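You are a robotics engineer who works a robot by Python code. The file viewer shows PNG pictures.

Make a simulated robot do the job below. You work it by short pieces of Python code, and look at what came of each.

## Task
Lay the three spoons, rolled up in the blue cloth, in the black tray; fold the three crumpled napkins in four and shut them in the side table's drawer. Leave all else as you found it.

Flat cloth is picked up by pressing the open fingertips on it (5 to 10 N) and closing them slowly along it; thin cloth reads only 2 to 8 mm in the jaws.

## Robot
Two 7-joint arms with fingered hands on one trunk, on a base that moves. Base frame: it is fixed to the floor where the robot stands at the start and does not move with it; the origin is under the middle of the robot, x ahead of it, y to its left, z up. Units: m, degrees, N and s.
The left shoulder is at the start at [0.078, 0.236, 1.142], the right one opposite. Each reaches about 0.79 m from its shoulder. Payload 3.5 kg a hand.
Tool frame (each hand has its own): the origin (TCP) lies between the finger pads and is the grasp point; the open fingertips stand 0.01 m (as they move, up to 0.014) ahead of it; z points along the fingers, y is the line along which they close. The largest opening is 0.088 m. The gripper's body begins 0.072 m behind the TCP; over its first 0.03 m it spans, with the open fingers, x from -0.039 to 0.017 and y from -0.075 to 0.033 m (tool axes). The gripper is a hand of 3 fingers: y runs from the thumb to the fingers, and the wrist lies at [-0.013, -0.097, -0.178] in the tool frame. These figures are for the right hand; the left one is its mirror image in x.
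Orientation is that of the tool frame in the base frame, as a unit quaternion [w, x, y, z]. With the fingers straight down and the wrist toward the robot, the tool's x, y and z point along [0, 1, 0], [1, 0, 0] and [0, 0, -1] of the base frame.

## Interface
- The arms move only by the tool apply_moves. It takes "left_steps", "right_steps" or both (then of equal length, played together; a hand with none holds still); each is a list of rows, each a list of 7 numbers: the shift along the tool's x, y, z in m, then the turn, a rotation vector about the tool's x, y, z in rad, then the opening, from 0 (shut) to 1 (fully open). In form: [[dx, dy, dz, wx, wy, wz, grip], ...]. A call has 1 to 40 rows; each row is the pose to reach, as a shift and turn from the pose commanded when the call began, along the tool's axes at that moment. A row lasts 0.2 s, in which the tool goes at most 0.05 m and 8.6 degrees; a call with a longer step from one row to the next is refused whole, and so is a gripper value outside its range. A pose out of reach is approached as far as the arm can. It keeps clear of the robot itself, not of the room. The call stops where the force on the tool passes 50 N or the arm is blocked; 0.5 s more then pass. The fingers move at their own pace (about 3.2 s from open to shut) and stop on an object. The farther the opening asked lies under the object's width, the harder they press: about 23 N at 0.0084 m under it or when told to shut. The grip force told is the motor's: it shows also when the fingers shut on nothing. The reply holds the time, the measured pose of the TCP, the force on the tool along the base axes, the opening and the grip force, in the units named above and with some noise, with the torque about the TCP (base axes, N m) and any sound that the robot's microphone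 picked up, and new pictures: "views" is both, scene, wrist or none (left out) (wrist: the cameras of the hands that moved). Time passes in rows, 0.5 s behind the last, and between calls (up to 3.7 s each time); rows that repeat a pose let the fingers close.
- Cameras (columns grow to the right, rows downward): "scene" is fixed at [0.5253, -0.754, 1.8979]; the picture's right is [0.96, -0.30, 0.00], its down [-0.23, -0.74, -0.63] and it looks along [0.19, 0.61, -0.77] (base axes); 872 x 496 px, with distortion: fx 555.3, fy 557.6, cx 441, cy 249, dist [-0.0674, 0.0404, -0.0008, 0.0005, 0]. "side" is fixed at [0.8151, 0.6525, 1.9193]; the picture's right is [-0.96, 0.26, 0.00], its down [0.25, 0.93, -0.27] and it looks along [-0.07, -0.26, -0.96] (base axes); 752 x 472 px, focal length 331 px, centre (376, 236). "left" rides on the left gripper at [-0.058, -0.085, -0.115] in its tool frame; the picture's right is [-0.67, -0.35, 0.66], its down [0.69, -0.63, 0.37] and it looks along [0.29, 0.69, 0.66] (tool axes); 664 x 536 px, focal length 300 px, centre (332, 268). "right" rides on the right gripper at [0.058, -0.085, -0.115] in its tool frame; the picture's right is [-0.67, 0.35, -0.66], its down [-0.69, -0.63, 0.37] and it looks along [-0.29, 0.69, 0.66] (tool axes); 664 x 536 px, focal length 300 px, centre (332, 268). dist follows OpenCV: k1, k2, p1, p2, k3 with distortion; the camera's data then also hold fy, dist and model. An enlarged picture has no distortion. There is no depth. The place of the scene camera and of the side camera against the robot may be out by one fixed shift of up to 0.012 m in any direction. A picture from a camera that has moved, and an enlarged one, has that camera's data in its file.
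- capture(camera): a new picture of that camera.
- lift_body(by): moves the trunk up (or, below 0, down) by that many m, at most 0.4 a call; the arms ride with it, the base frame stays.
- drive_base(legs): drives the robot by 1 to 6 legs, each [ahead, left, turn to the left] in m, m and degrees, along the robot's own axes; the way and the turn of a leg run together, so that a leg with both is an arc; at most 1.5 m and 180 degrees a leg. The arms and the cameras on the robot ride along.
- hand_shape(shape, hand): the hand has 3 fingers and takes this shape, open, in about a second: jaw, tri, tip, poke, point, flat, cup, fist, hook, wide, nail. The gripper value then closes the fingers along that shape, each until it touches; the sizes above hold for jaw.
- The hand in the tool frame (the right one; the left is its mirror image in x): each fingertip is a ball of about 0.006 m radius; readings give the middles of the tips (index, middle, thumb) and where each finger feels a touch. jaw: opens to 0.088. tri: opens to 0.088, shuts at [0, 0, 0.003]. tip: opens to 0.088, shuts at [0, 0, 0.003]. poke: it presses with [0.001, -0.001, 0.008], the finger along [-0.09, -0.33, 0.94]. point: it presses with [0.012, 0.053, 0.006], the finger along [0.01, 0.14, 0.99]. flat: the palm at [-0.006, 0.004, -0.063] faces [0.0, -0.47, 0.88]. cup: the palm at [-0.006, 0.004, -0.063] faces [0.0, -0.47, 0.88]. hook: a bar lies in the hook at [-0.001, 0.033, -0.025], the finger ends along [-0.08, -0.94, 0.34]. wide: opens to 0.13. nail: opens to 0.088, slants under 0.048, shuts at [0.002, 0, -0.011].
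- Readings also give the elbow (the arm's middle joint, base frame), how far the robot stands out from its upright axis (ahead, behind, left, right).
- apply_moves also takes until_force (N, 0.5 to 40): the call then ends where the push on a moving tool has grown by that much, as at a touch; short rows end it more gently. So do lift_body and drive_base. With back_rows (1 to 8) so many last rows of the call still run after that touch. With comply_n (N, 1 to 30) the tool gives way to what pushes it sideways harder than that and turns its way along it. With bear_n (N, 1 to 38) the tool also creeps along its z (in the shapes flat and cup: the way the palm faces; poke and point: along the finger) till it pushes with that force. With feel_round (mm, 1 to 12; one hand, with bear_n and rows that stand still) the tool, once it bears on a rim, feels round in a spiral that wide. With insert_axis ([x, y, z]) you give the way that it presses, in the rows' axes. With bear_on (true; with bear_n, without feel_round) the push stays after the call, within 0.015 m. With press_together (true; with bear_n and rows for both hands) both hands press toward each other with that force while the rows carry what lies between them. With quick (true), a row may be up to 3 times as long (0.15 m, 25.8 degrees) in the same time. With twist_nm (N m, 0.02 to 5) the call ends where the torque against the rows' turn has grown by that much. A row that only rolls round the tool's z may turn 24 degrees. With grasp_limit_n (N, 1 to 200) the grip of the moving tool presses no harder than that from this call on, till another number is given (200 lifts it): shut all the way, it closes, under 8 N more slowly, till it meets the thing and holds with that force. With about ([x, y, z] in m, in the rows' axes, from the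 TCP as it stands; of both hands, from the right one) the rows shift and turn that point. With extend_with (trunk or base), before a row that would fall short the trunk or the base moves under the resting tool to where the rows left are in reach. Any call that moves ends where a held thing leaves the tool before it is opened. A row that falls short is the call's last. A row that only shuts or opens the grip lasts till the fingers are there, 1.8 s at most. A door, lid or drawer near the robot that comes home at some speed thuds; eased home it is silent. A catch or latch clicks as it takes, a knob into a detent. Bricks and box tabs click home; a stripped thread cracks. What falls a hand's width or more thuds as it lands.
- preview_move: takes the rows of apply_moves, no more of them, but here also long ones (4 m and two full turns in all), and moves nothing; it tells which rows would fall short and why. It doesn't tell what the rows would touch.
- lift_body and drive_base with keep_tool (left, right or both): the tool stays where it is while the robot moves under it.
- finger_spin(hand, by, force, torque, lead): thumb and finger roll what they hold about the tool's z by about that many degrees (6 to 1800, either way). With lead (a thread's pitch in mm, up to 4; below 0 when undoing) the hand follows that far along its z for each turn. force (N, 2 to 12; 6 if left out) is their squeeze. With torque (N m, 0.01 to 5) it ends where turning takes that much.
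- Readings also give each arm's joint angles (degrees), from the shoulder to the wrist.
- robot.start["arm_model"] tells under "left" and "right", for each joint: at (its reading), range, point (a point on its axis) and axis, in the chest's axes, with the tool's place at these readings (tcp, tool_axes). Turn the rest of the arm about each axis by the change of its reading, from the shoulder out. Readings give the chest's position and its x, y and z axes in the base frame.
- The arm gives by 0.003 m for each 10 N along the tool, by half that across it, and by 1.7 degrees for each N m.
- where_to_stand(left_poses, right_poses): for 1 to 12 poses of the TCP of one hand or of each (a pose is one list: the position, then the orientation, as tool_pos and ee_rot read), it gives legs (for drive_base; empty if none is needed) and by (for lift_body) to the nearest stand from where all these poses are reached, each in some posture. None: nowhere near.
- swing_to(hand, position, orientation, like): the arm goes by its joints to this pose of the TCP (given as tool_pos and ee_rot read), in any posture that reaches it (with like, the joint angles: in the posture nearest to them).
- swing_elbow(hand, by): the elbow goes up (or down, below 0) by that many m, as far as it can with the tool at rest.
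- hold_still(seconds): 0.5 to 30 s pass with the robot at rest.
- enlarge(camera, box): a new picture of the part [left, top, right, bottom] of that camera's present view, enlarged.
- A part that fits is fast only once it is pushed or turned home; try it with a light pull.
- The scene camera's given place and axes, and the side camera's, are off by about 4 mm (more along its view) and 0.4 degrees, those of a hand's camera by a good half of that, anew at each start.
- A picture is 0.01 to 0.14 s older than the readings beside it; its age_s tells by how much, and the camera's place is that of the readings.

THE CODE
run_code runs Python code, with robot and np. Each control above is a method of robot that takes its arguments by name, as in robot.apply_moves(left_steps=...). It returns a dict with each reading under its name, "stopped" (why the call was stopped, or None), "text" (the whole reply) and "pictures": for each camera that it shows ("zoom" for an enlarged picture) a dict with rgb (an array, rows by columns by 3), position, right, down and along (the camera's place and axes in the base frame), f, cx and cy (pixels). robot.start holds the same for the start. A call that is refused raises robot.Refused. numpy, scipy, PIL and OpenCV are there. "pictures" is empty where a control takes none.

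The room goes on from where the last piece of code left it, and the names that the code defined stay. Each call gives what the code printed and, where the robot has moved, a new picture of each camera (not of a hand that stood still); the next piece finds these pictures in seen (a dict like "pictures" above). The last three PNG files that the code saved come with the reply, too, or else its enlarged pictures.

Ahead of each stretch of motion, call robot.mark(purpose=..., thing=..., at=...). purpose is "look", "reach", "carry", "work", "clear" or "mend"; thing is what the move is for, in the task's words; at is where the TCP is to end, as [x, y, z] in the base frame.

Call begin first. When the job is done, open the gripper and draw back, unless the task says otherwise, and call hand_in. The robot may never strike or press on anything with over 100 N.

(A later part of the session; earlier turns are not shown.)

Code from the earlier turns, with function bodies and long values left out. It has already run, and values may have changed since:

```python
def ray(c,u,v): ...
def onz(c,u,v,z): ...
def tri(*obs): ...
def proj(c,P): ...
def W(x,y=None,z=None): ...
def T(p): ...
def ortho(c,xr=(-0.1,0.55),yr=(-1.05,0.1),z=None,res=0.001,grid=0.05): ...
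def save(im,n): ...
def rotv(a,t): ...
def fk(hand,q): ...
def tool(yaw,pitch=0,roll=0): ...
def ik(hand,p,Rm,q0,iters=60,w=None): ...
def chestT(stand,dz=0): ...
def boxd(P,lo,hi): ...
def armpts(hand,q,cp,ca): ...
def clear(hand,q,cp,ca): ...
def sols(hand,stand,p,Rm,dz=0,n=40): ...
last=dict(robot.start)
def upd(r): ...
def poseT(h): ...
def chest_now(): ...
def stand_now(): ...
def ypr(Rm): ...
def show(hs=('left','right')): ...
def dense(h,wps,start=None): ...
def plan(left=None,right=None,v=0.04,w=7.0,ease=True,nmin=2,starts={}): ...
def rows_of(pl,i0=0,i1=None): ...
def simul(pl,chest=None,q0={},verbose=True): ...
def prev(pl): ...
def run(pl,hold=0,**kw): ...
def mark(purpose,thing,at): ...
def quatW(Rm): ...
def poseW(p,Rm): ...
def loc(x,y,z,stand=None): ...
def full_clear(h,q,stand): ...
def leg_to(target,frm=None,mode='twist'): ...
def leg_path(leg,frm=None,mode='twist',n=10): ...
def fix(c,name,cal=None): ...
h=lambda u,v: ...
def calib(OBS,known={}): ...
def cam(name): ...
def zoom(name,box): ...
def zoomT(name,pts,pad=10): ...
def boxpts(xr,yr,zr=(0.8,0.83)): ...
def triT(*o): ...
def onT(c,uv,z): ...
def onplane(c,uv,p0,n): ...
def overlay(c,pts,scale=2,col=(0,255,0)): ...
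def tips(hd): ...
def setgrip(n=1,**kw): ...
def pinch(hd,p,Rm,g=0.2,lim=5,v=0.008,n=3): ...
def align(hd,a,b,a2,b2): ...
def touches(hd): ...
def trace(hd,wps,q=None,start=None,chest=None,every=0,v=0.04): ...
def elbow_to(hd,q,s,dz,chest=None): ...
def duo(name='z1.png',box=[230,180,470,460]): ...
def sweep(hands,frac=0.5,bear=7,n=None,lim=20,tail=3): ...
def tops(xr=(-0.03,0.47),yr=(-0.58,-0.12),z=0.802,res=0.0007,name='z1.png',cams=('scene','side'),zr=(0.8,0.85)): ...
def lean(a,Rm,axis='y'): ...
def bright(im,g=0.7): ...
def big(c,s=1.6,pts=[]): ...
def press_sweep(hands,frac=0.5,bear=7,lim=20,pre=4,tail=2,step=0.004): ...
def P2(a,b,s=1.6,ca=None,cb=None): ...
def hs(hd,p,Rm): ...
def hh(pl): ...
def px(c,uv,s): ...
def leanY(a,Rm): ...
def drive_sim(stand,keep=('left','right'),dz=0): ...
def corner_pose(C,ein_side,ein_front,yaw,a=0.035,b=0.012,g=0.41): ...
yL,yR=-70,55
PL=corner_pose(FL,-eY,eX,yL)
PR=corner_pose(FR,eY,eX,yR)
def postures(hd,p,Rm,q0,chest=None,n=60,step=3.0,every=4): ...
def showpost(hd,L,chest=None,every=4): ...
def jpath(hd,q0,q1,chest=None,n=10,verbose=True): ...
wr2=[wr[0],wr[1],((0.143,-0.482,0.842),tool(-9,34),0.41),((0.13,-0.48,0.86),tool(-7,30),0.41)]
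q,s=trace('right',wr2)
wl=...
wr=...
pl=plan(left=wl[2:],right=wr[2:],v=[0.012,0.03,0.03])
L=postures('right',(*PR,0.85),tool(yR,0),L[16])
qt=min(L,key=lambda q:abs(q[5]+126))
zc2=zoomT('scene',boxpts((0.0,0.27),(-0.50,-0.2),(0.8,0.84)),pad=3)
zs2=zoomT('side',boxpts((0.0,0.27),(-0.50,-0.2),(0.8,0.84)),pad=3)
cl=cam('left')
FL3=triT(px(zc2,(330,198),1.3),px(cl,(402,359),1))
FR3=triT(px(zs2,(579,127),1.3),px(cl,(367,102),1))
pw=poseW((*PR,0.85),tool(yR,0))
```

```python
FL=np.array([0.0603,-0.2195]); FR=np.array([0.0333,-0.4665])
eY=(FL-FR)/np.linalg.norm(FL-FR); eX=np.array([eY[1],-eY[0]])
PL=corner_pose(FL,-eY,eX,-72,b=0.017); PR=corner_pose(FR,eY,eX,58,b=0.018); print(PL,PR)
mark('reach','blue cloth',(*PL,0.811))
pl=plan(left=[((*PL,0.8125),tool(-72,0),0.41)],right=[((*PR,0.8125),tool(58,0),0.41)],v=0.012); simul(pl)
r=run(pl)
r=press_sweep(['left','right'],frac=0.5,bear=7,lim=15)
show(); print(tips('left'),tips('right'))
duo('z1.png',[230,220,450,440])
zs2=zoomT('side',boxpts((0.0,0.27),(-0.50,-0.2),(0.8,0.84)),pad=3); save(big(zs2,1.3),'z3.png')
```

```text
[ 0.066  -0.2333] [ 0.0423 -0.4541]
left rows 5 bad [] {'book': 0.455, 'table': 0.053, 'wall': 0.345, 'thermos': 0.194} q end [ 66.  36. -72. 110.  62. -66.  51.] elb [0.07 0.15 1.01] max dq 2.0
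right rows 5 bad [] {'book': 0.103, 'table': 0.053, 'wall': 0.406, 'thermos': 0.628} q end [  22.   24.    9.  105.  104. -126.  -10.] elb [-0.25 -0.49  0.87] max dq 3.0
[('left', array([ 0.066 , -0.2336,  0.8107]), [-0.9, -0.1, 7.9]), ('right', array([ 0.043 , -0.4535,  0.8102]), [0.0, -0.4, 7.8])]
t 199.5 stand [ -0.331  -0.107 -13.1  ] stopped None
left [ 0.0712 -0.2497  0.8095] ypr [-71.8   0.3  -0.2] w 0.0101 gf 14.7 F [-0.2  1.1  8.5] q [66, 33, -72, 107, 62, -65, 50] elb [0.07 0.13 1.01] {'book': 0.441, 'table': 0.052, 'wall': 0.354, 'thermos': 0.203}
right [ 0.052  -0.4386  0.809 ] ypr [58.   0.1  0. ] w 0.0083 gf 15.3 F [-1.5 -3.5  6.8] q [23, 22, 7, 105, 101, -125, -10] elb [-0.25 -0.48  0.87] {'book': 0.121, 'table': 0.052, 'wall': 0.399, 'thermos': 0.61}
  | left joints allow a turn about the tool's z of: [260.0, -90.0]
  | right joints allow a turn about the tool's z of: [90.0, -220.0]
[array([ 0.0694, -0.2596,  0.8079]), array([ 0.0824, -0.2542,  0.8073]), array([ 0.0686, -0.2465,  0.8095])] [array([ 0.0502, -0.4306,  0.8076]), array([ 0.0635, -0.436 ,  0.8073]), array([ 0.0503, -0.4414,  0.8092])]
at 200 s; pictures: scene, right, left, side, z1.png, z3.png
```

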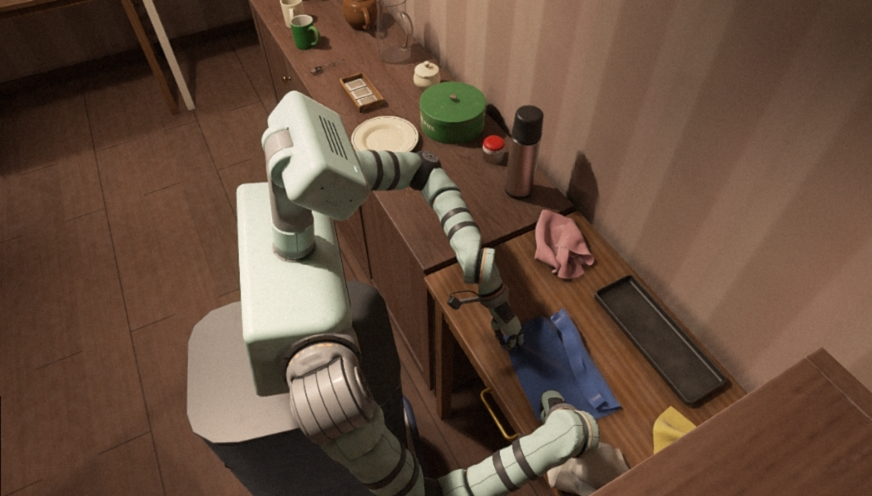

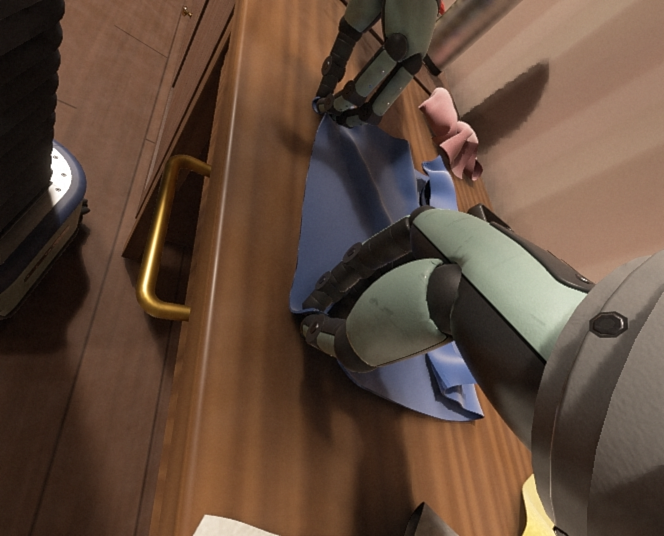

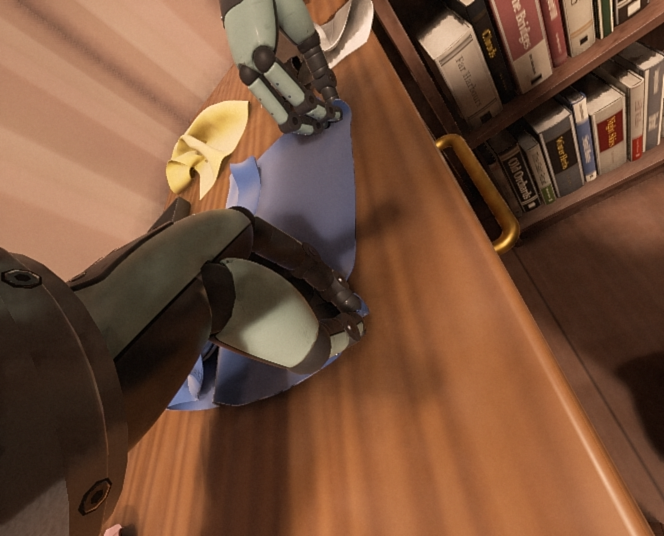

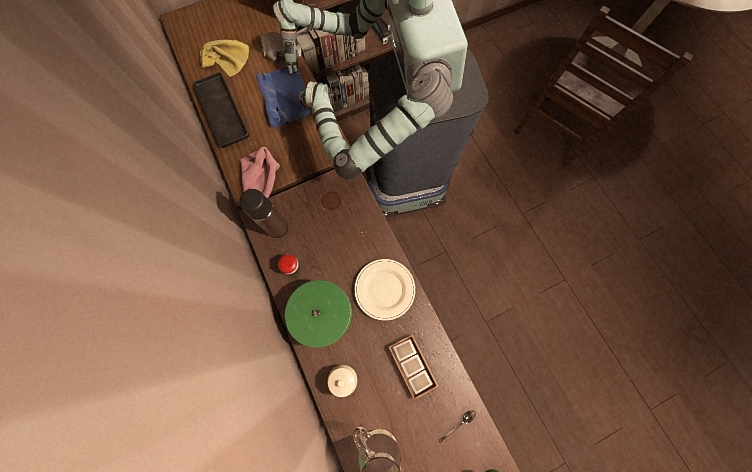

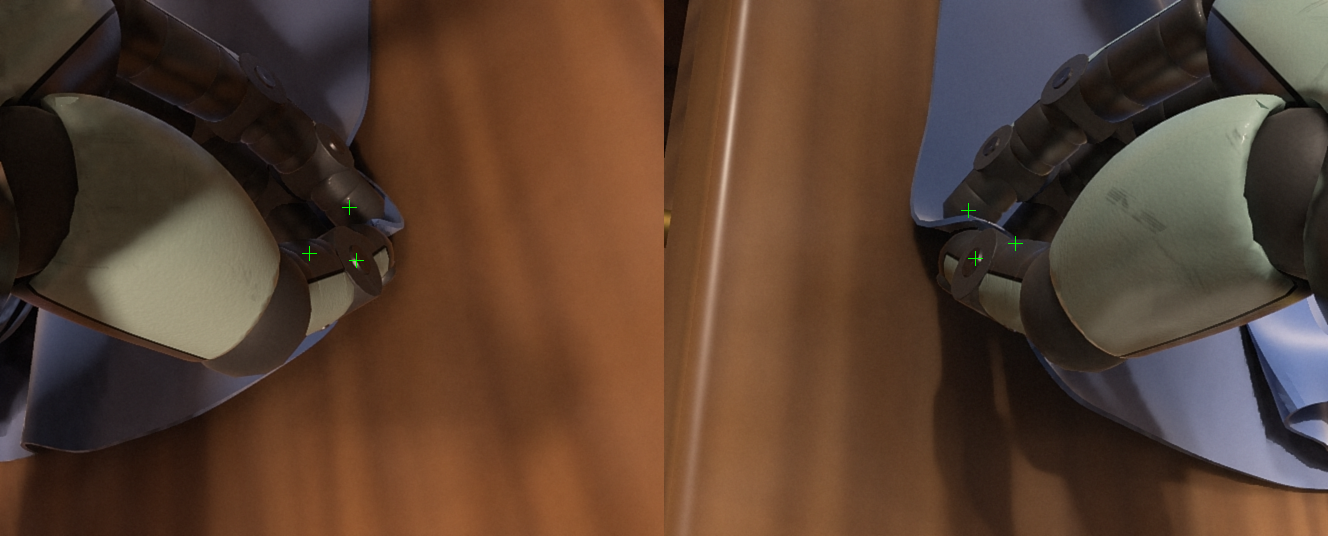

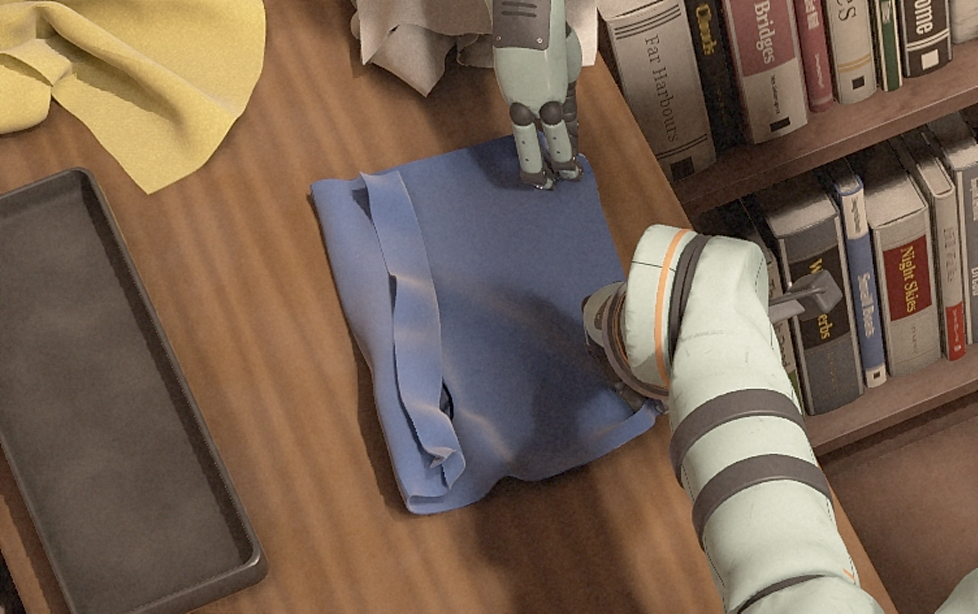

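```python
def drive_from(q,s,hd,frm,to,dz0=0,dz1=0):
    leg=leg_to(to,frm); mb=9
    for k,st_ in enumerate(leg_path(leg,frm)):
        cp,ca=chestT(st_,dz0+(dz1-dz0)*k/10); q,ok=ik(hd,ca.T@(s[0]-cp),ca.T@s[1],q); mb=min(mb,clear(hd,q,cp,ca)[0]['book'])
    print('   drive book',mb,q.round(0)); return q
aL=[((0.074,-0.25,0.83),tool(-72,0),0),((0.095,-0.251,0.868),lean(-3,tool(-72,0)),0),((0.14,-0.255,0.91),lean(-8,tool(-72,0)),0)]
aR=[((0.055,-0.44,0.83),tool(58,0),0),((0.075,-0.444,0.868),lean(-3,tool(57,0)),0),((0.119,-0.449,0.91),lean(-8,tool(55,0)),0)]
for st2,dz in (((-0.275,-0.16,-5),0),((-0.275,-0.16,-5),-0.06),((-0.265,-0.19,0),0),((-0.265,-0.19,0),-0.06)):
  for ln in (-20,-35):
    bL=[((0.2,-0.261,0.925),lean(ln*.5,tool(-70,0)),0),((0.26,-0.267,0.895),lean(ln*.8,tool(-66,0)),0),((0.295,-0.27,0.83),lean(ln,tool(-62,0)),0)]
    bR=[((0.178,-0.455,0.925),lean(ln*.5,tool(52,0)),0),((0.237,-0.461,0.895),lean(ln*.8,tool(48,0)),0),((0.272,-0.464,0.83),lean(ln,tool(45,0)),0)]
    print('==',st2,dz,ln)
    for hd,a_,b_ in (('left',aL,bL),('right',aR,bR)):
        q,s=trace(hd,a_); q=drive_from(q,s,hd,stand_now(),st2,0,dz); q,s=trace(hd,b_,q,s,chestT(st2,dz))
```

```text
== (-0.275, -0.16, -5) 0 -20
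left book 0.44 elbow-table 0.143 bad 0 q [ 80.  36. -66.  93.  95. -67.  34.] elb [0.09 0.12 1.08]
   drive book 0.459 [ 80.  36. -68. 107.  92. -68.  40.]
left book 0.459 elbow-table 0.176 bad 0 q [ 81.  13. -62.  40. 115. -72.   2.] elb [0.11 0.01 1.05]
right book 0.104 elbow-table 0.119 bad 0 q [  46.   34.   -2.   89.  116. -131.   10.] elb [-0.15 -0.53  0.96]
   drive book 0.029 [  27.   43.    4.  117.  120. -126.   24.]
right book 0.029 elbow-table 0.107 bad 0 q [  52.   29.   -2.   63.   95. -121.    6.] elb [-0.   -0.53  0.96]
== (-0.275, -0.16, -5) 0 -35
left book 0.44 elbow-table 0.143 bad 0 q [ 80.  36. -66.  93.  95. -67.  34.] elb [0.09 0.12 1.08]
   drive book 0.459 [ 80.  36. -68. 107.  92. -68.  40.]
left book 0.459 elbow-table 0.175 bad 2 q [ 88.  -1. -69.   4. 145. -91.  -7.] elb [ 0.08 -0.07  1.07]
right book 0.104 elbow-table 0.119 bad 0 q [  46.   34.   -2.   89.  116. -131.   10.] elb [-0.15 -0.53  0.96]
   drive book 0.029 [  27.   43.    4.  117.  120. -126.   24.]
right book 0.026 elbow-table 0.125 bad 0 q [  65.   29.  -13.   37.  103. -125.    6.] elb [ 0.04 -0.51  1.02]
== (-0.275, -0.16, -5) -0.06 -20
left book 0.44 elbow-table 0.143 bad 0 q [ 80.  36. -66.  93.  95. -67.  34.] elb [0.09 0.12 1.08]
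   drive book 0.459 [ 87.  39. -65. 108. 101. -72.  42.]
left book 0.459 elbow-table 0.161 bad 0 q [ 86.  18. -62.  48. 118. -77.  10.] elb [0.12 0.02 1.02]
right book 0.104 elbow-table 0.119 bad 0 q [  46.   34.   -2.   89.  116. -131.   10.] elb [-0.15 -0.53  0.96]
   drive book 0.002 [  34.   51.    3.  118.  130. -126.   32.]
right book 0.002 elbow-table 0.075 bad 0 q [  56.   34.   -7.   68.  106. -126.   16.] elb [ 0.   -0.55  0.93]
== (-0.275, -0.16, -5) -0.06 -35
left book 0.44 elbow-table 0.143 bad 0 q [ 80.  36. -66.  93.  95. -67.  34.] elb [0.09 0.12 1.08]
   drive book 0.459 [ 87.  39. -65. 108. 101. -72.  42.]
left book 0.459 elbow-table 0.159 bad 2 q [ 91.  10. -73.  24. 147. -90.   4.] elb [ 0.11 -0.03  1.04]
right book 0.104 elbow-table 0.119 bad 0 q [  46.   34.   -2.   89.  116. -131.   10.] elb [-0.15 -0.53  0.96]
   drive book 0.002 [  34.   51.    3.  118.  130. -126.   32.]
right book 0.001 elbow-table 0.102 bad 0 q [  68.   35.  -19.   45.  118. -132.   19.] elb [ 0.04 -0.53  0.98]
== (-0.265, -0.19, 0) 0 -20
left book 0.44 elbow-table 0.143 bad 0 q [ 80.  36. -66.  93.  95. -67.  34.] elb [0.09 0.12 1.08]
   drive book 0.459 [ 80.  35. -68. 108.  94. -68.  36.]
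left book 0.459 elbow-table 0.176 bad 0 q [ 82.  11. -63.  40. 116. -74.  -0.] elb [ 0.1  -0.    1.05]
right book 0.104 elbow-table 0.119 bad 0 q [  46.   34.   -2.   89.  116. -131.   10.] elb [-0.15 -0.53  0.96]
   drive book 0.001 [  20.   44.    8.  126.  119. -124.   29.]
right book 0.0 elbow-table 0.085 bad 0 q [  43.   32.   -1.   77.   99. -122.   15.] elb [ 0.   -0.56  0.94]
== (-0.265, -0.19, 0) 0 -35
left book 0.44 elbow-table 0.143 bad 0 q [ 80.  36. -66.  93.  95. -67.  34.] elb [0.09 0.12 1.08]
   drive book 0.459 [ 80.  35. -68. 108.  94. -68.  36.]
left book 0.459 elbow-table 0.175 bad 2 q [ 89.  -4. -71.   4. 147. -93.  -9.] elb [ 0.08 -0.08  1.07]
right book 0.104 elbow-table 0.119 bad 0 q [  46.   34.   -2.   89.  116. -131.   10.] elb [-0.15 -0.53  0.96]
   drive book 0.001 [  20.   44.    8.  126.  119. -124.   29.]
right book -0.003 elbow-table 0.113 bad 0 q [  54.   35.  -12.   58.  111. -128.   20.] elb [ 0.04 -0.55  0.98]
== (-0.265, -0.19, 0) -0.06 -20
left book 0.44 elbow-table 0.143 bad 0 q [ 80.  36. -66.  93.  95. -67.  34.] elb [0.09 0.12 1.08]
   drive book 0.458 [ 87.  38. -65. 109. 103. -72.  39.]
left book 0.458 elbow-table 0.161 bad 0 q [ 87.  15. -63.  48. 119. -78.   8.] elb [0.11 0.01 1.02]
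right book 0.104 elbow-table 0.119 bad 0 q [  46.   34.   -2.   89.  116. -131.   10.] elb [-0.15 -0.53  0.96]
   drive book -0.027 [  27.   54.    8.  127.  129. -123.   37.]
right book -0.027 elbow-table 0.058 bad 0 q [  47.   39.   -6.   81.  110. -126.   25.] elb [ 0.01 -0.58  0.91]
== (-0.265, -0.19, 0) -0.06 -35
left book 0.44 elbow-table 0.143 bad 0 q [ 80.  36. -66.  93.  95. -67.  34.] elb [0.09 0.12 1.08]
   drive book 0.458 [ 87.  38. -65. 109. 103. -72.  39.]
left book 0.458 elbow-table 0.16 bad 2 q [ 92.   7. -75.  24. 149. -91.   3.] elb [ 0.1  -0.04  1.04]
right book 0.104 elbow-table 0.119 bad 0 q [  46.   34.   -2.   89.  116. -131.   10.] elb [-0.15 -0.53  0.96]
   drive book -0.027 [  27.   54.    8.  127.  129. -123.   37.]
right book -0.028 elbow-table 0.088 bad 0 q [  58.   42.  -18.   63.  124. -132.   30.] elb [ 0.05 -0.58  0.96]
at 200 s; pictures: none, as the robot has not moved
```

```python
aL=[((0.074,-0.25,0.83),tool(-72,0),0),((0.095,-0.251,0.868),lean(-2,tool(-71,0)),0),((0.14,-0.255,0.908),lean(-4,tool(-69,0)),0),((0.195,-0.260,0.922),lean(-7,tool(-66,0)),0)]
aR=[((0.055,-0.44,0.83),tool(58,0),0),((0.075,-0.444,0.868),lean(-2,tool(56,0)),0),((0.119,-0.449,0.908),lean(-4,tool(52,0)),0),((0.173,-0.454,0.922),lean(-7,tool(48,0)),0)]
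for st2,dz in (((-0.275,-0.125,-9),0),((-0.275,-0.14,-9),0),((-0.27,-0.14,-7),0)):
  for ln in (-20,-28):
    bL=[((0.26,-0.267,0.895),lean(ln*.7,tool(-60,0)),0),((0.295,-0.27,0.83),lean(ln,tool(-55,0)),0)]
    bR=[((0.237,-0.461,0.895),lean(ln*.7,tool(44,0)),0),((0.272,-0.464,0.83),lean(ln,tool(40,0)),0)]
    print('==',st2,dz,ln)
    for hd,a_,b_ in (('left',aL,bL),('right',aR,bR)):
        q,s=trace(hd,a_); q=drive_from(q,s,hd,stand_now(),st2,0,dz); q,s=trace(hd,b_,q,s,chestT(st2,dz))
```

```text
== (-0.275, -0.125, -9) 0 -20
left book 0.44 elbow-table 0.143 bad 0 q [ 82.  33. -64.  82.  97. -69.  31.] elb [0.09 0.1  1.09]
   drive book 0.474 [ 83.  34. -66.  96.  92. -69.  43.]
left book 0.474 elbow-table 0.178 bad 0 q [ 81.  15. -63.  46. 107. -69.  17.] elb [0.12 0.03 1.05]
right book 0.11 elbow-table 0.119 bad 0 q [  54.   30.   -0.   78.  104. -127.    7.] elb [-0.11 -0.51  0.97]
   drive book 0.075 [  39.   38.    2.  102.  114. -129.   21.]
right book 0.075 elbow-table 0.115 bad 0 q [  57.   26.   -2.   56.   89. -118.    2.] elb [-0.01 -0.49  0.98]
== (-0.275, -0.125, -9) 0 -28
left book 0.44 elbow-table 0.143 bad 0 q [ 82.  33. -64.  82.  97. -69.  31.] elb [0.09 0.1  1.09]
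   drive book 0.474 [ 83.  34. -66.  96.  92. -69.  43.]
left book 0.474 elbow-table 0.181 bad 0 q [ 85.   7. -60.  25. 119. -78.   8.] elb [ 0.11 -0.02  1.06]
right book 0.11 elbow-table 0.119 bad 0 q [  54.   30.   -0.   78.  104. -127.    7.] elb [-0.11 -0.51  0.97]
   drive book 0.075 [  39.   38.    2.  102.  114. -129.   21.]
right book 0.075 elbow-table 0.119 bad 0 q [  64.   27.   -7.   41.   92. -120.    2.] elb [ 0.01 -0.49  1.01]
== (-0.275, -0.14, -9) 0 -20
left book 0.44 elbow-table 0.143 bad 0 q [ 82.  33. -64.  82.  97. -69.  31.] elb [0.09 0.1  1.09]
   drive book 0.474 [ 82.  37. -66.  98.  93. -69.  42.]
left book 0.474 elbow-table 0.177 bad 0 q [ 80.  19. -64.  50. 107. -69.  18.] elb [0.13 0.03 1.05]
right book 0.11 elbow-table 0.119 bad 0 q [  54.   30.   -0.   78.  104. -127.    7.] elb [-0.11 -0.51  0.97]
   drive book 0.065 [  39.   37.    0.  103.  113. -128.   23.]
right book 0.065 elbow-table 0.112 bad 0 q [  56.   25.   -3.   58.   88. -118.    4.] elb [-0.01 -0.5   0.97]
== (-0.275, -0.14, -9) 0 -28
left book 0.44 elbow-table 0.143 bad 0 q [ 82.  33. -64.  82.  97. -69.  31.] elb [0.09 0.1  1.09]
   drive book 0.474 [ 82.  37. -66.  98.  93. -69.  42.]
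left book 0.474 elbow-table 0.178 bad 0 q [ 82.  12. -62.  34. 118. -77.  11.] elb [ 0.12 -0.    1.06]
right book 0.11 elbow-table 0.119 bad 0 q [  54.   30.   -0.   78.  104. -127.    7.] elb [-0.11 -0.51  0.97]
   drive book 0.065 [  39.   37.    0.  103.  113. -128.   23.]
right book 0.065 elbow-table 0.116 bad 0 q [  63.   26.   -7.   44.   92. -120.    5.] elb [ 0.01 -0.5   1.  ]
== (-0.27, -0.14, -7) 0 -20
left book 0.44 elbow-table 0.143 bad 0 q [ 82.  33. -64.  82.  97. -69.  31.] elb [0.09 0.1  1.09]
   drive book 0.474 [ 83.  34. -66.  97.  93. -70.  42.]
left book 0.474 elbow-table 0.177 bad 0 q [ 81.  15. -64.  48. 107. -69.  17.] elb [0.12 0.03 1.05]
right book 0.11 elbow-table 0.119 bad 0 q [  54.   30.   -0.   78.  104. -127.    7.] elb [-0.11 -0.51  0.97]
   drive book 0.059 [  36.   40.    3.  106.  114. -128.   24.]
right book 0.059 elbow-table 0.107 bad 0 q [  52.   28.   -1.   63.   91. -120.    7.] elb [-0.01 -0.51  0.96]
== (-0.27, -0.14, -7) 0 -28
left book 0.44 elbow-table 0.143 bad 0 q [ 82.  33. -64.  82.  97. -69.  31.] elb [0.09 0.1  1.09]
   drive book 0.474 [ 83.  34. -66.  97.  93. -70.  42.]
left book 0.474 elbow-table 0.18 bad 0 q [ 84.   8. -61.  29. 119. -78.   9.] elb [ 0.11 -0.01  1.06]
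right book 0.11 elbow-table 0.119 bad 0 q [  54.   30.   -0.   78.  104. -127.    7.] elb [-0.11 -0.51  0.97]
   drive book 0.059 [  36.   40.    3.  106.  114. -128.   24.]
right book 0.059 elbow-table 0.113 bad 0 q [  59.   29.   -6.   51.   96. -123.    9.] elb [ 0.01 -0.51  0.99]
at 200 s; pictures: none, as the robot has not moved
```

```python
pl=plan(left=aL,right=aR,v=[0.01,0.018,0.02,0.02]); hh(pl); simul(pl)
mark('work','blue cloth',aL[-1][0])
r=run(pl); show()
zl=cam('left'); zr=cam('right')
save(np.concatenate([bright(overlay(zl,tips('left'),1),0.6),bright(overlay(zr,tips('right'),1),0.6)],1),'z1.png')
zc2=zoomT('scene',boxpts((0.1,0.27),(-0.50,-0.22),(0.8,0.93)),pad=3); save(big(zc2,1.3),'z2.png')
zs2=zoomT('side',boxpts((0.1,0.27),(-0.50,-0.22),(0.8,0.93)),pad=3); save(big(zs2,1.3),'z3.png')
```

```text
hand-hand 0.078 lowest body {'left': 0.82, 'right': 0.82}
left rows 12 bad [] {'book': 0.44, 'table': 0.049, 'wall': 0.228, 'thermos': 0.182} q end [ 82.  33. -64.  82.  97. -69.  31.] elb [0.09 0.1  1.09] max dq 5.0
right rows 12 bad [] {'book': 0.11, 'table': 0.049, 'wall': 0.269, 'thermos': 0.571} q end [  54.   30.   -0.   78.  104. -127.    7.] elb [-0.12 -0.51  0.97] max dq 5.0
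t 202.5 stand [ -0.331  -0.107 -13.1  ] stopped None
left [ 0.1957 -0.2609  0.9188] ypr [-66.1  -2.9  -6.2] w 0.0036 gf 15.0 F [-1.4 -0.6 -2.7] q [82, 34, -64, 84, 96, -69, 33] elb [0.1  0.11 1.09] {'book': 0.473, 'table': 0.163, 'wall': 0.231, 'thermos': 0.179}
right [ 0.1731 -0.4543  0.9181] ypr [48.4 -4.6  5. ] w 0.0036 gf 15.1 F [-1.  -0.7 -3.5] q [53, 31, -1, 80, 105, -127, 8] elb [-0.12 -0.52  0.97] {'book': 0.119, 'table': 0.145, 'wall': 0.272, 'thermos': 0.57}
  | left joints allow a turn about the tool's z of: [70.0, -130.0]
  | right joints allow a turn about the tool's z of: [180.0, -70.0]
at 203 s; pictures: scene, right, left, side, z1.png, z2.png, z3.png
```

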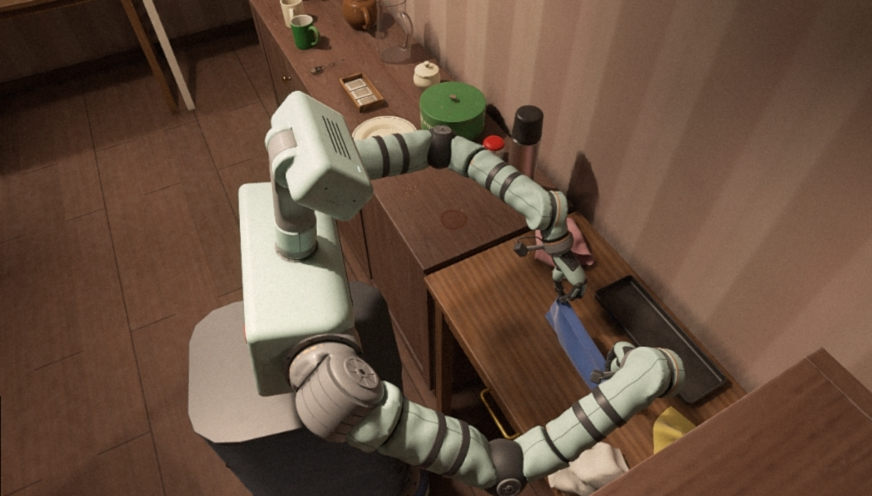

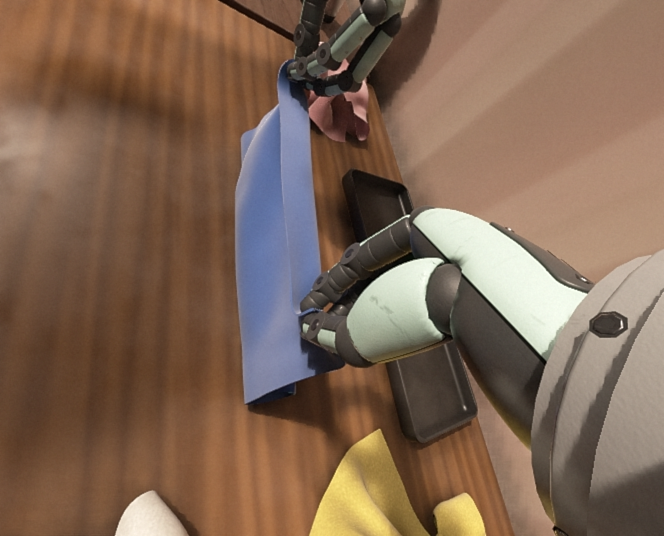

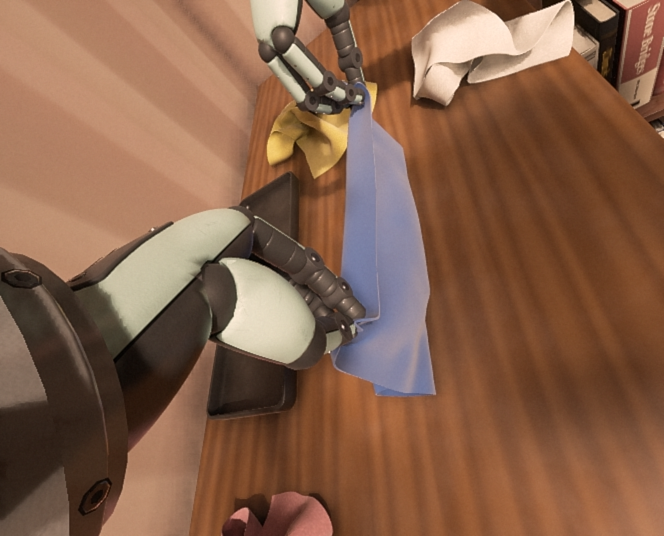

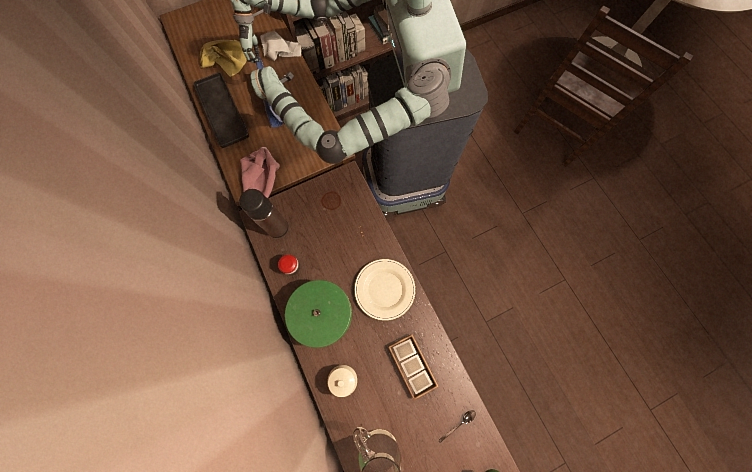

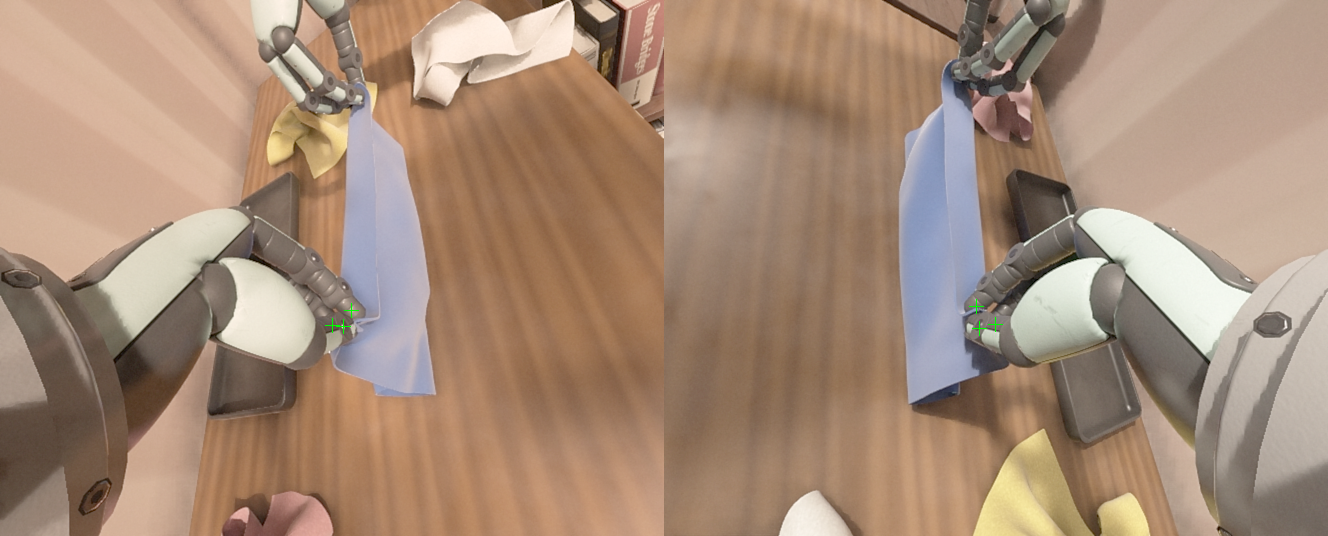

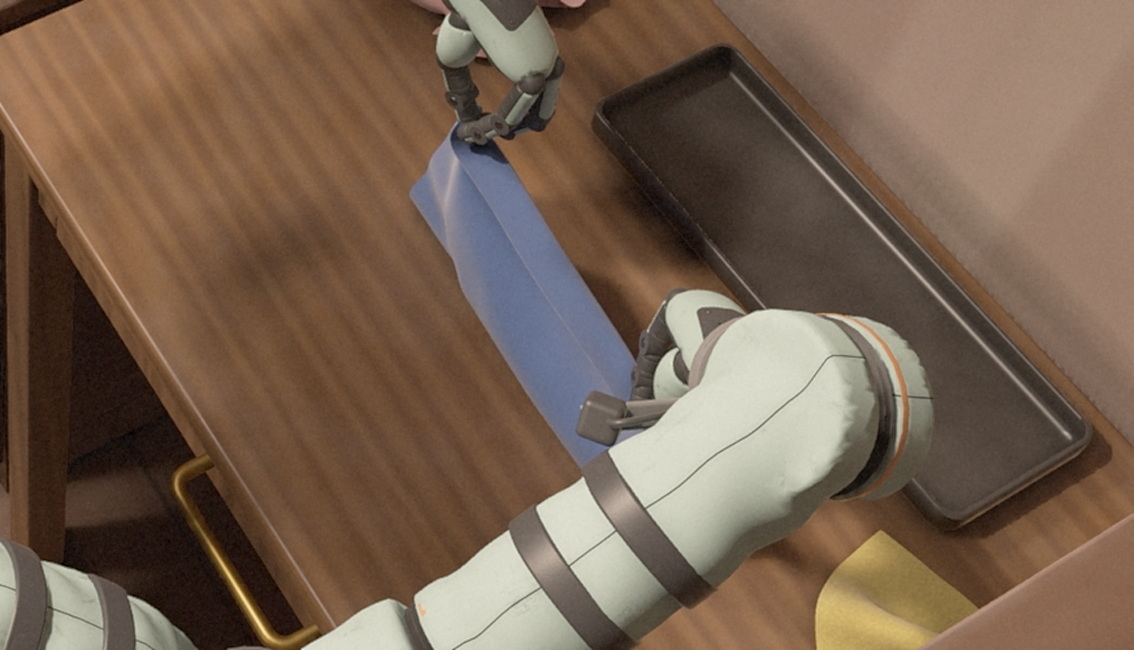

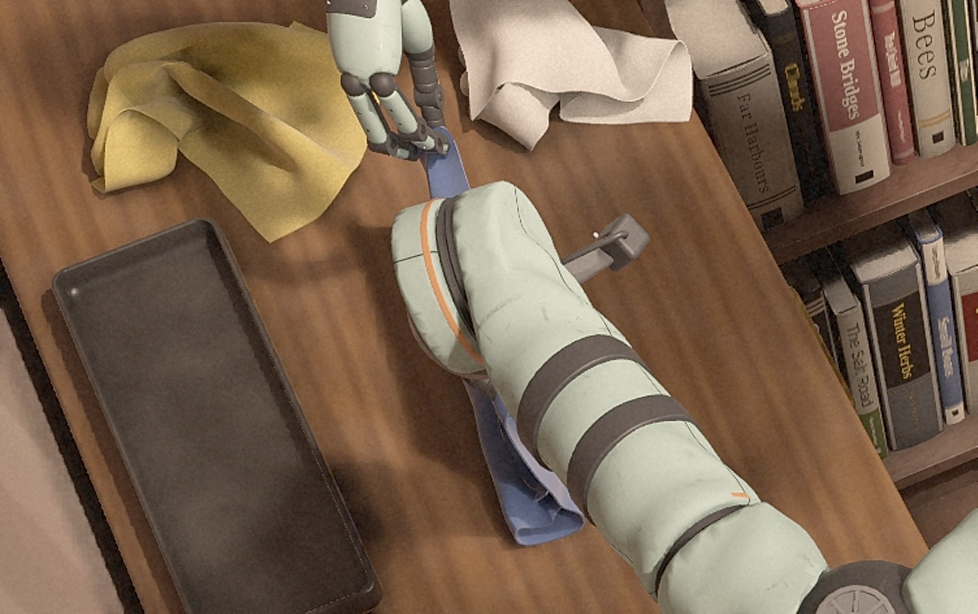

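```python
st2=(-0.275,-0.14,-9)
mark('work','blue cloth',(0.292,-0.27,0.83))
r=upd(robot.drive_base(legs=[leg_to(st2)],keep_tool='both')); show()
ln=-28
bL=[((0.235,-0.264,0.912),lean(-14,tool(-63,0)),0),((0.272,-0.268,0.878),lean(-22,tool(-59,0)),0),((0.293,-0.27,0.835),lean(ln,tool(-55,0)),0)]
bR=[((0.213,-0.458,0.912),lean(-14,tool(46,0)),0),((0.25,-0.462,0.878),lean(-22,tool(43,0)),0),((0.271,-0.464,0.835),lean(ln,tool(40,0)),0)]
pl=plan(left=bL,right=bR,v=0.014); hh(pl); simul(pl)
if not r['stopped']:
    r=run(pl); show()
zl=cam('left'); zr=cam('right')
save(np.concatenate([bright(overlay(zl,tips('left'),1),0.6),bright(overlay(zr,tips('right'),1),0.6)],1),'z1.png')
zc2=zoomT('scene',boxpts((0.14,0.32),(-0.50,-0.22),(0.8,0.85)),pad=3); save(big(zc2,1.3),'z2.png')
zs2=zoomT('side',boxpts((0.14,0.32),(-0.50,-0.22),(0.8,0.85)),pad=3); save(big(zs2,1.3),'z3.png')
```

```text
t 205.1 stand [-0.273 -0.135 -9.3  ] stopped None
left [ 0.1946 -0.2606  0.9181] ypr [-66.1  -3.   -6.1] w 0.0032 gf 15.3 F [ 0.7 -0.6 -2. ] q [81, 36, -66, 98, 92, -70, 43] elb [0.13 0.12 1.09] {'book': 0.473, 'table': 0.162, 'wall': 0.232, 'thermos': 0.141}
right [ 0.1723 -0.4533  0.9183] ypr [48.2 -4.8  5. ] w 0.0036 gf 14.8 F [-0.1 -0.5 -1.8] q [39, 38, 0, 104, 112, -127, 22] elb [-0.1  -0.57  0.94] {'book': 0.065, 'table': 0.112, 'wall': 0.273, 'thermos': 0.57}
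hand-hand 0.087 lowest body {'left': 0.835, 'right': 0.832}
left rows 12 bad [] {'book': 0.473, 'table': 0.073, 'wall': 0.088, 'thermos': 0.141} q end [ 83.  12. -60.  33. 118. -78.  12.] elb [ 0.12 -0.01  1.06] max dq 7.0
right rows 12 bad [] {'book': 0.067, 'table': 0.075, 'wall': 0.127, 'thermos': 0.55} q end [  65.   26.   -8.   43.   93. -120.    4.] elb [ 0.01 -0.5   1.01] max dq 6.0
t 208.5 stand [-0.273 -0.135 -9.3  ] stopped None
left [ 0.2938 -0.2702  0.8344] ypr [-58.2 -15.5 -23.5] w 0.0032 gf 14.6 F [-1.  -3.1  0.2] q [82, 14, -60, 37, 116, -78, 14] elb [0.12 0.01 1.06] {'book': 0.522, 'table': 0.075, 'wall': 0.091, 'thermos': 0.175}
right [ 0.272  -0.4642  0.8343] ypr [ 43.8 -21.1  18.9] w 0.0036 gf 15.0 F [-0.4  0.8 -0.1] q [64, 27, -9, 45, 95, -120, 6] elb [ 0.01 -0.5   1.01] {'book': 0.141, 'table': 0.078, 'wall': 0.129, 'thermos': 0.55}
  | left joints allow a turn about the tool's z of: [10.0, -70.0]
  | right joints allow a turn about the tool's z of: [120.0, -10.0]
at 209 s; pictures: scene, right, left, side, z1.png, z2.png, z3.png
```

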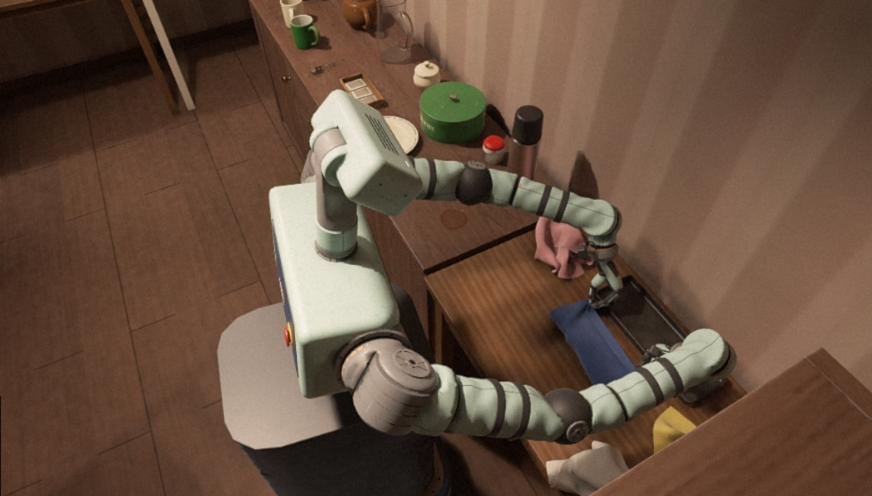

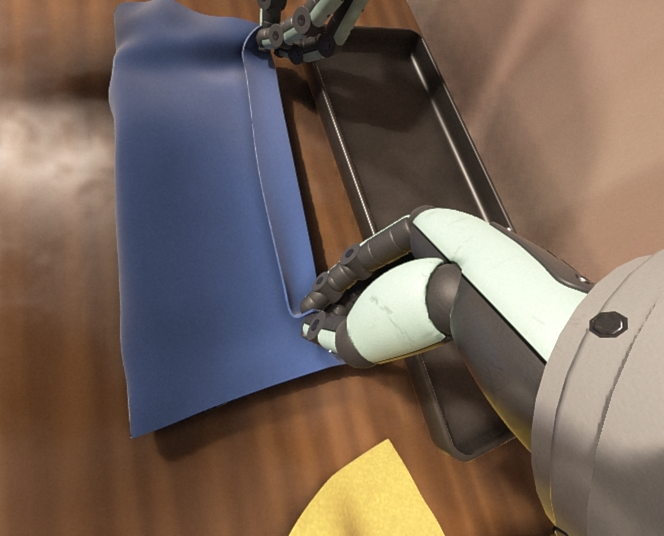

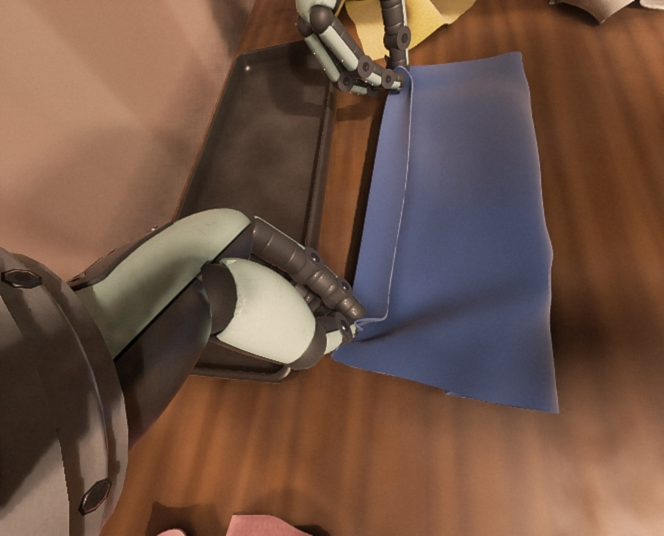

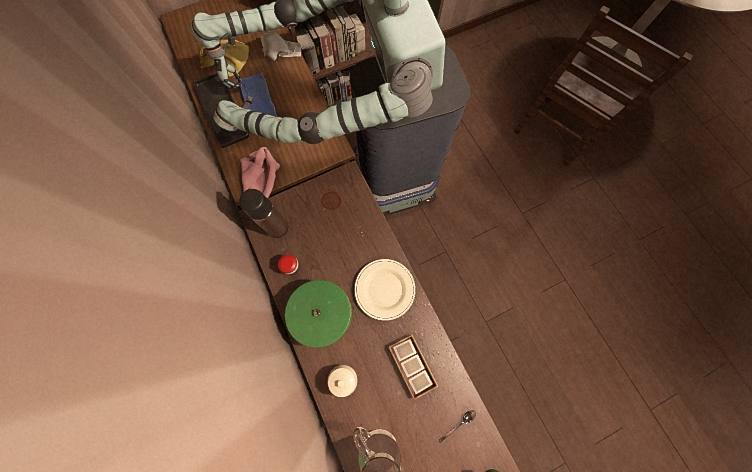

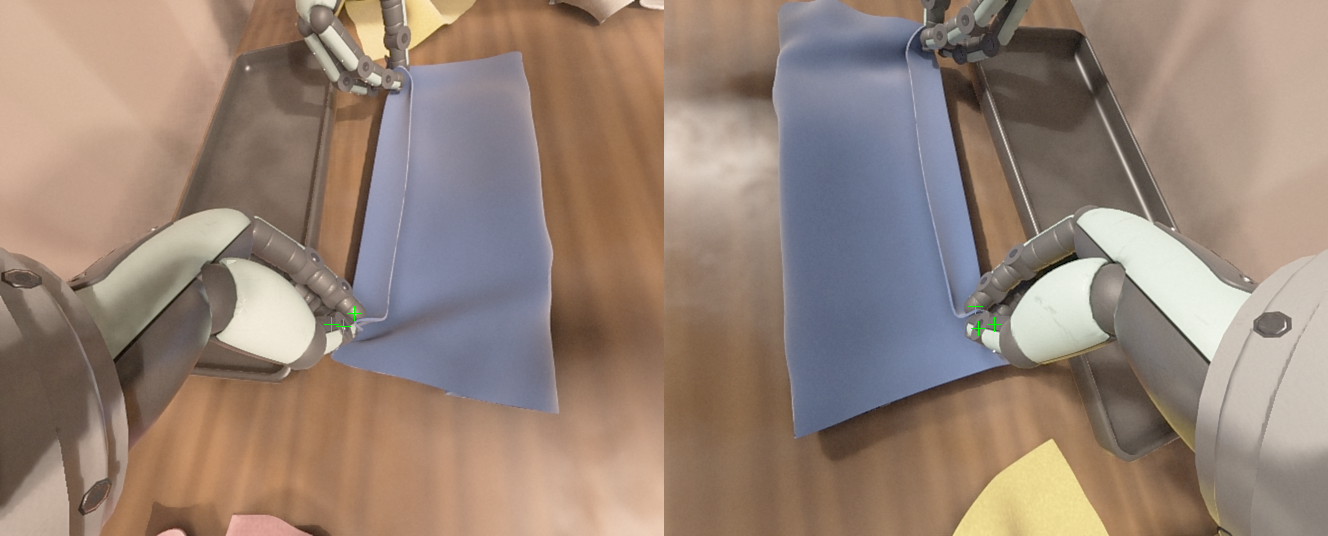

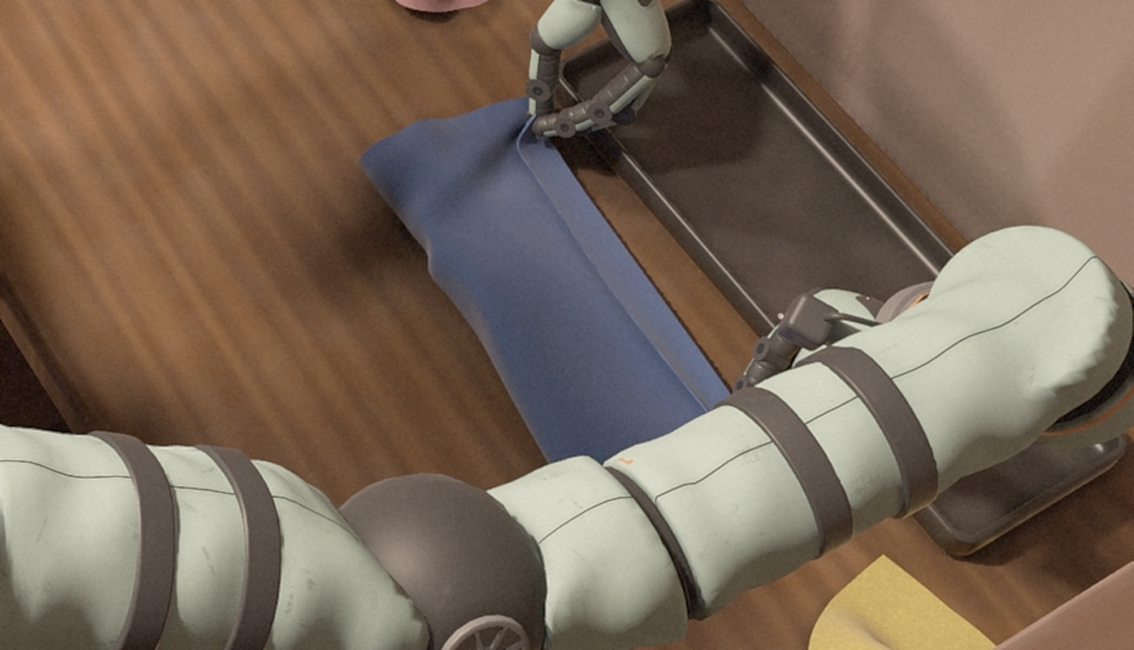

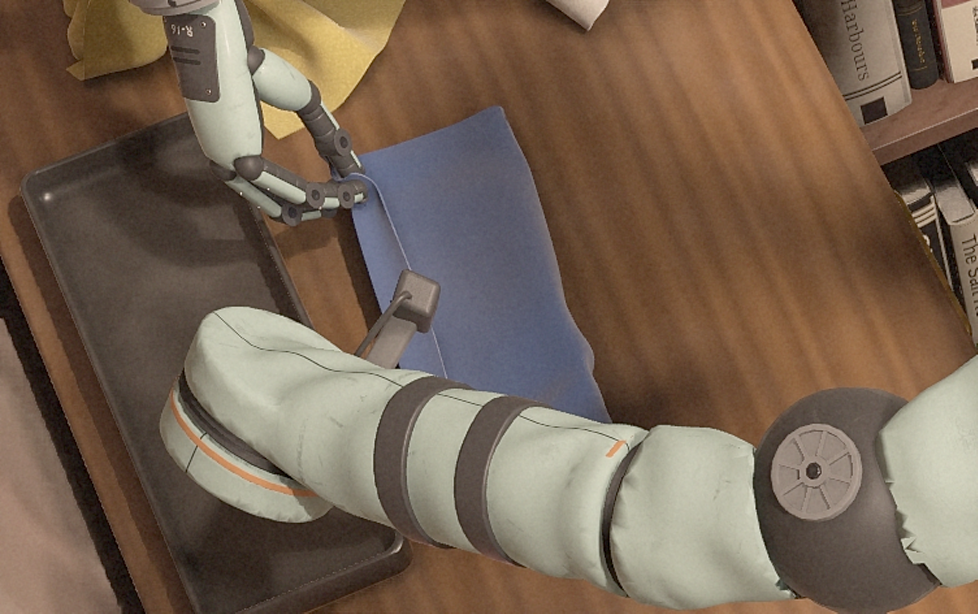

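```python
pL,RL=poseT('left'); pR,RR=poseT('right')
wl=[(pL,RL,0.25),(pL+[0.003,0.006,0.025],lean(-22,tool(-53,0)),0.35),((0.27,-0.215,0.905),lean(-8,tool(-48,0)),0.4),((0.22,-0.15,0.925),tool(-45,5),0.4)]
wr=[(pR,RR,0.25),(pR+[0.003,-0.004,0.025],lean(-22,tool(36,0)),0.35),((0.245,-0.41,0.885),lean(-8,tool(14,2)),0.6),((0.21,-0.35,0.875),tool(-10,5),0.8)]
pl=plan(left=wl,right=wr,v=[0.001,0.012,0.035,0.035])
pl0=plan(left=wl[1:],right=wr[1:],v=[0.012,0.035,0.035]); hh(pl0); simul(pl0)
mark('clear','blue cloth',wr[1][0])
setgrip(1,left=0.25,right=0.25)
mark('reach','spoons rolled in the blue cloth',wr[-1][0])
pl=plan(left=wl[1:],right=wr[1:],v=[0.012,0.035,0.035])
r=run(pl); show()
zl=cam('left'); zr=cam('right')
save(np.concatenate([bright(overlay(zl,tips('left'),1),0.6),bright(overlay(zr,tips('right'),1),0.6)],1),'z1.png')
zc2=zoomT('scene',boxpts((0.14,0.32),(-0.50,-0.22),(0.8,0.85)),pad=3); save(big(zc2,1.3),'z2.png')
zs2=zoomT('side',boxpts((0.14,0.32),(-0.50,-0.22),(0.8,0.85)),pad=3); save(big(zs2,1.3),'z3.png')
```

```text
hand-hand 0.096 lowest body {'left': 0.835, 'right': 0.831}
left rows 12 bad [] {'book': 0.516, 'table': 0.072, 'wall': 0.088, 'thermos': 0.135} q end [ 77.  57. -68. 119.  69. -68.  71.] elb [0.11 0.22 1.11] max dq 10.0
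right rows 12 bad [] {'book': 0.105, 'table': 0.07, 'wall': 0.126, 'thermos': 0.417} q end [  35.   20.  -22.  117.   46. -119.   78.] elb [-0.1  -0.48  0.89] max dq 11.0
t 213.3 stand [-0.273 -0.135 -9.3  ] stopped None
left [ 0.2193 -0.1493  0.9257] ypr [-44.9   5.   -0.2] w 0.0342 gf 0.0 F [-0.6 -1.1 -2. ] q [76, 57, -68, 120, 70, -69, 71] elb [0.1  0.22 1.11] {'book': 0.563, 'table': 0.165, 'wall': 0.245, 'thermos': 0.164}
right [ 0.2095 -0.3503  0.8748] ypr [-10.2   4.9   0.2] w 0.0713 gf 0.0 F [-0.  -1.1 -0.8] q [35, 20, -22, 118, 46, -120, 77] elb [-0.1  -0.48  0.88] {'book': 0.156, 'table': 0.071, 'wall': 0.266, 'thermos': 0.418}
  | left joints allow a turn about the tool's z of: [140.0, -70.0]
  | right joints allow a turn about the tool's z of: [60.0, -310.0]
at 213 s; pictures: scene, right, left, side, z1.png, z2.png, z3.png
```

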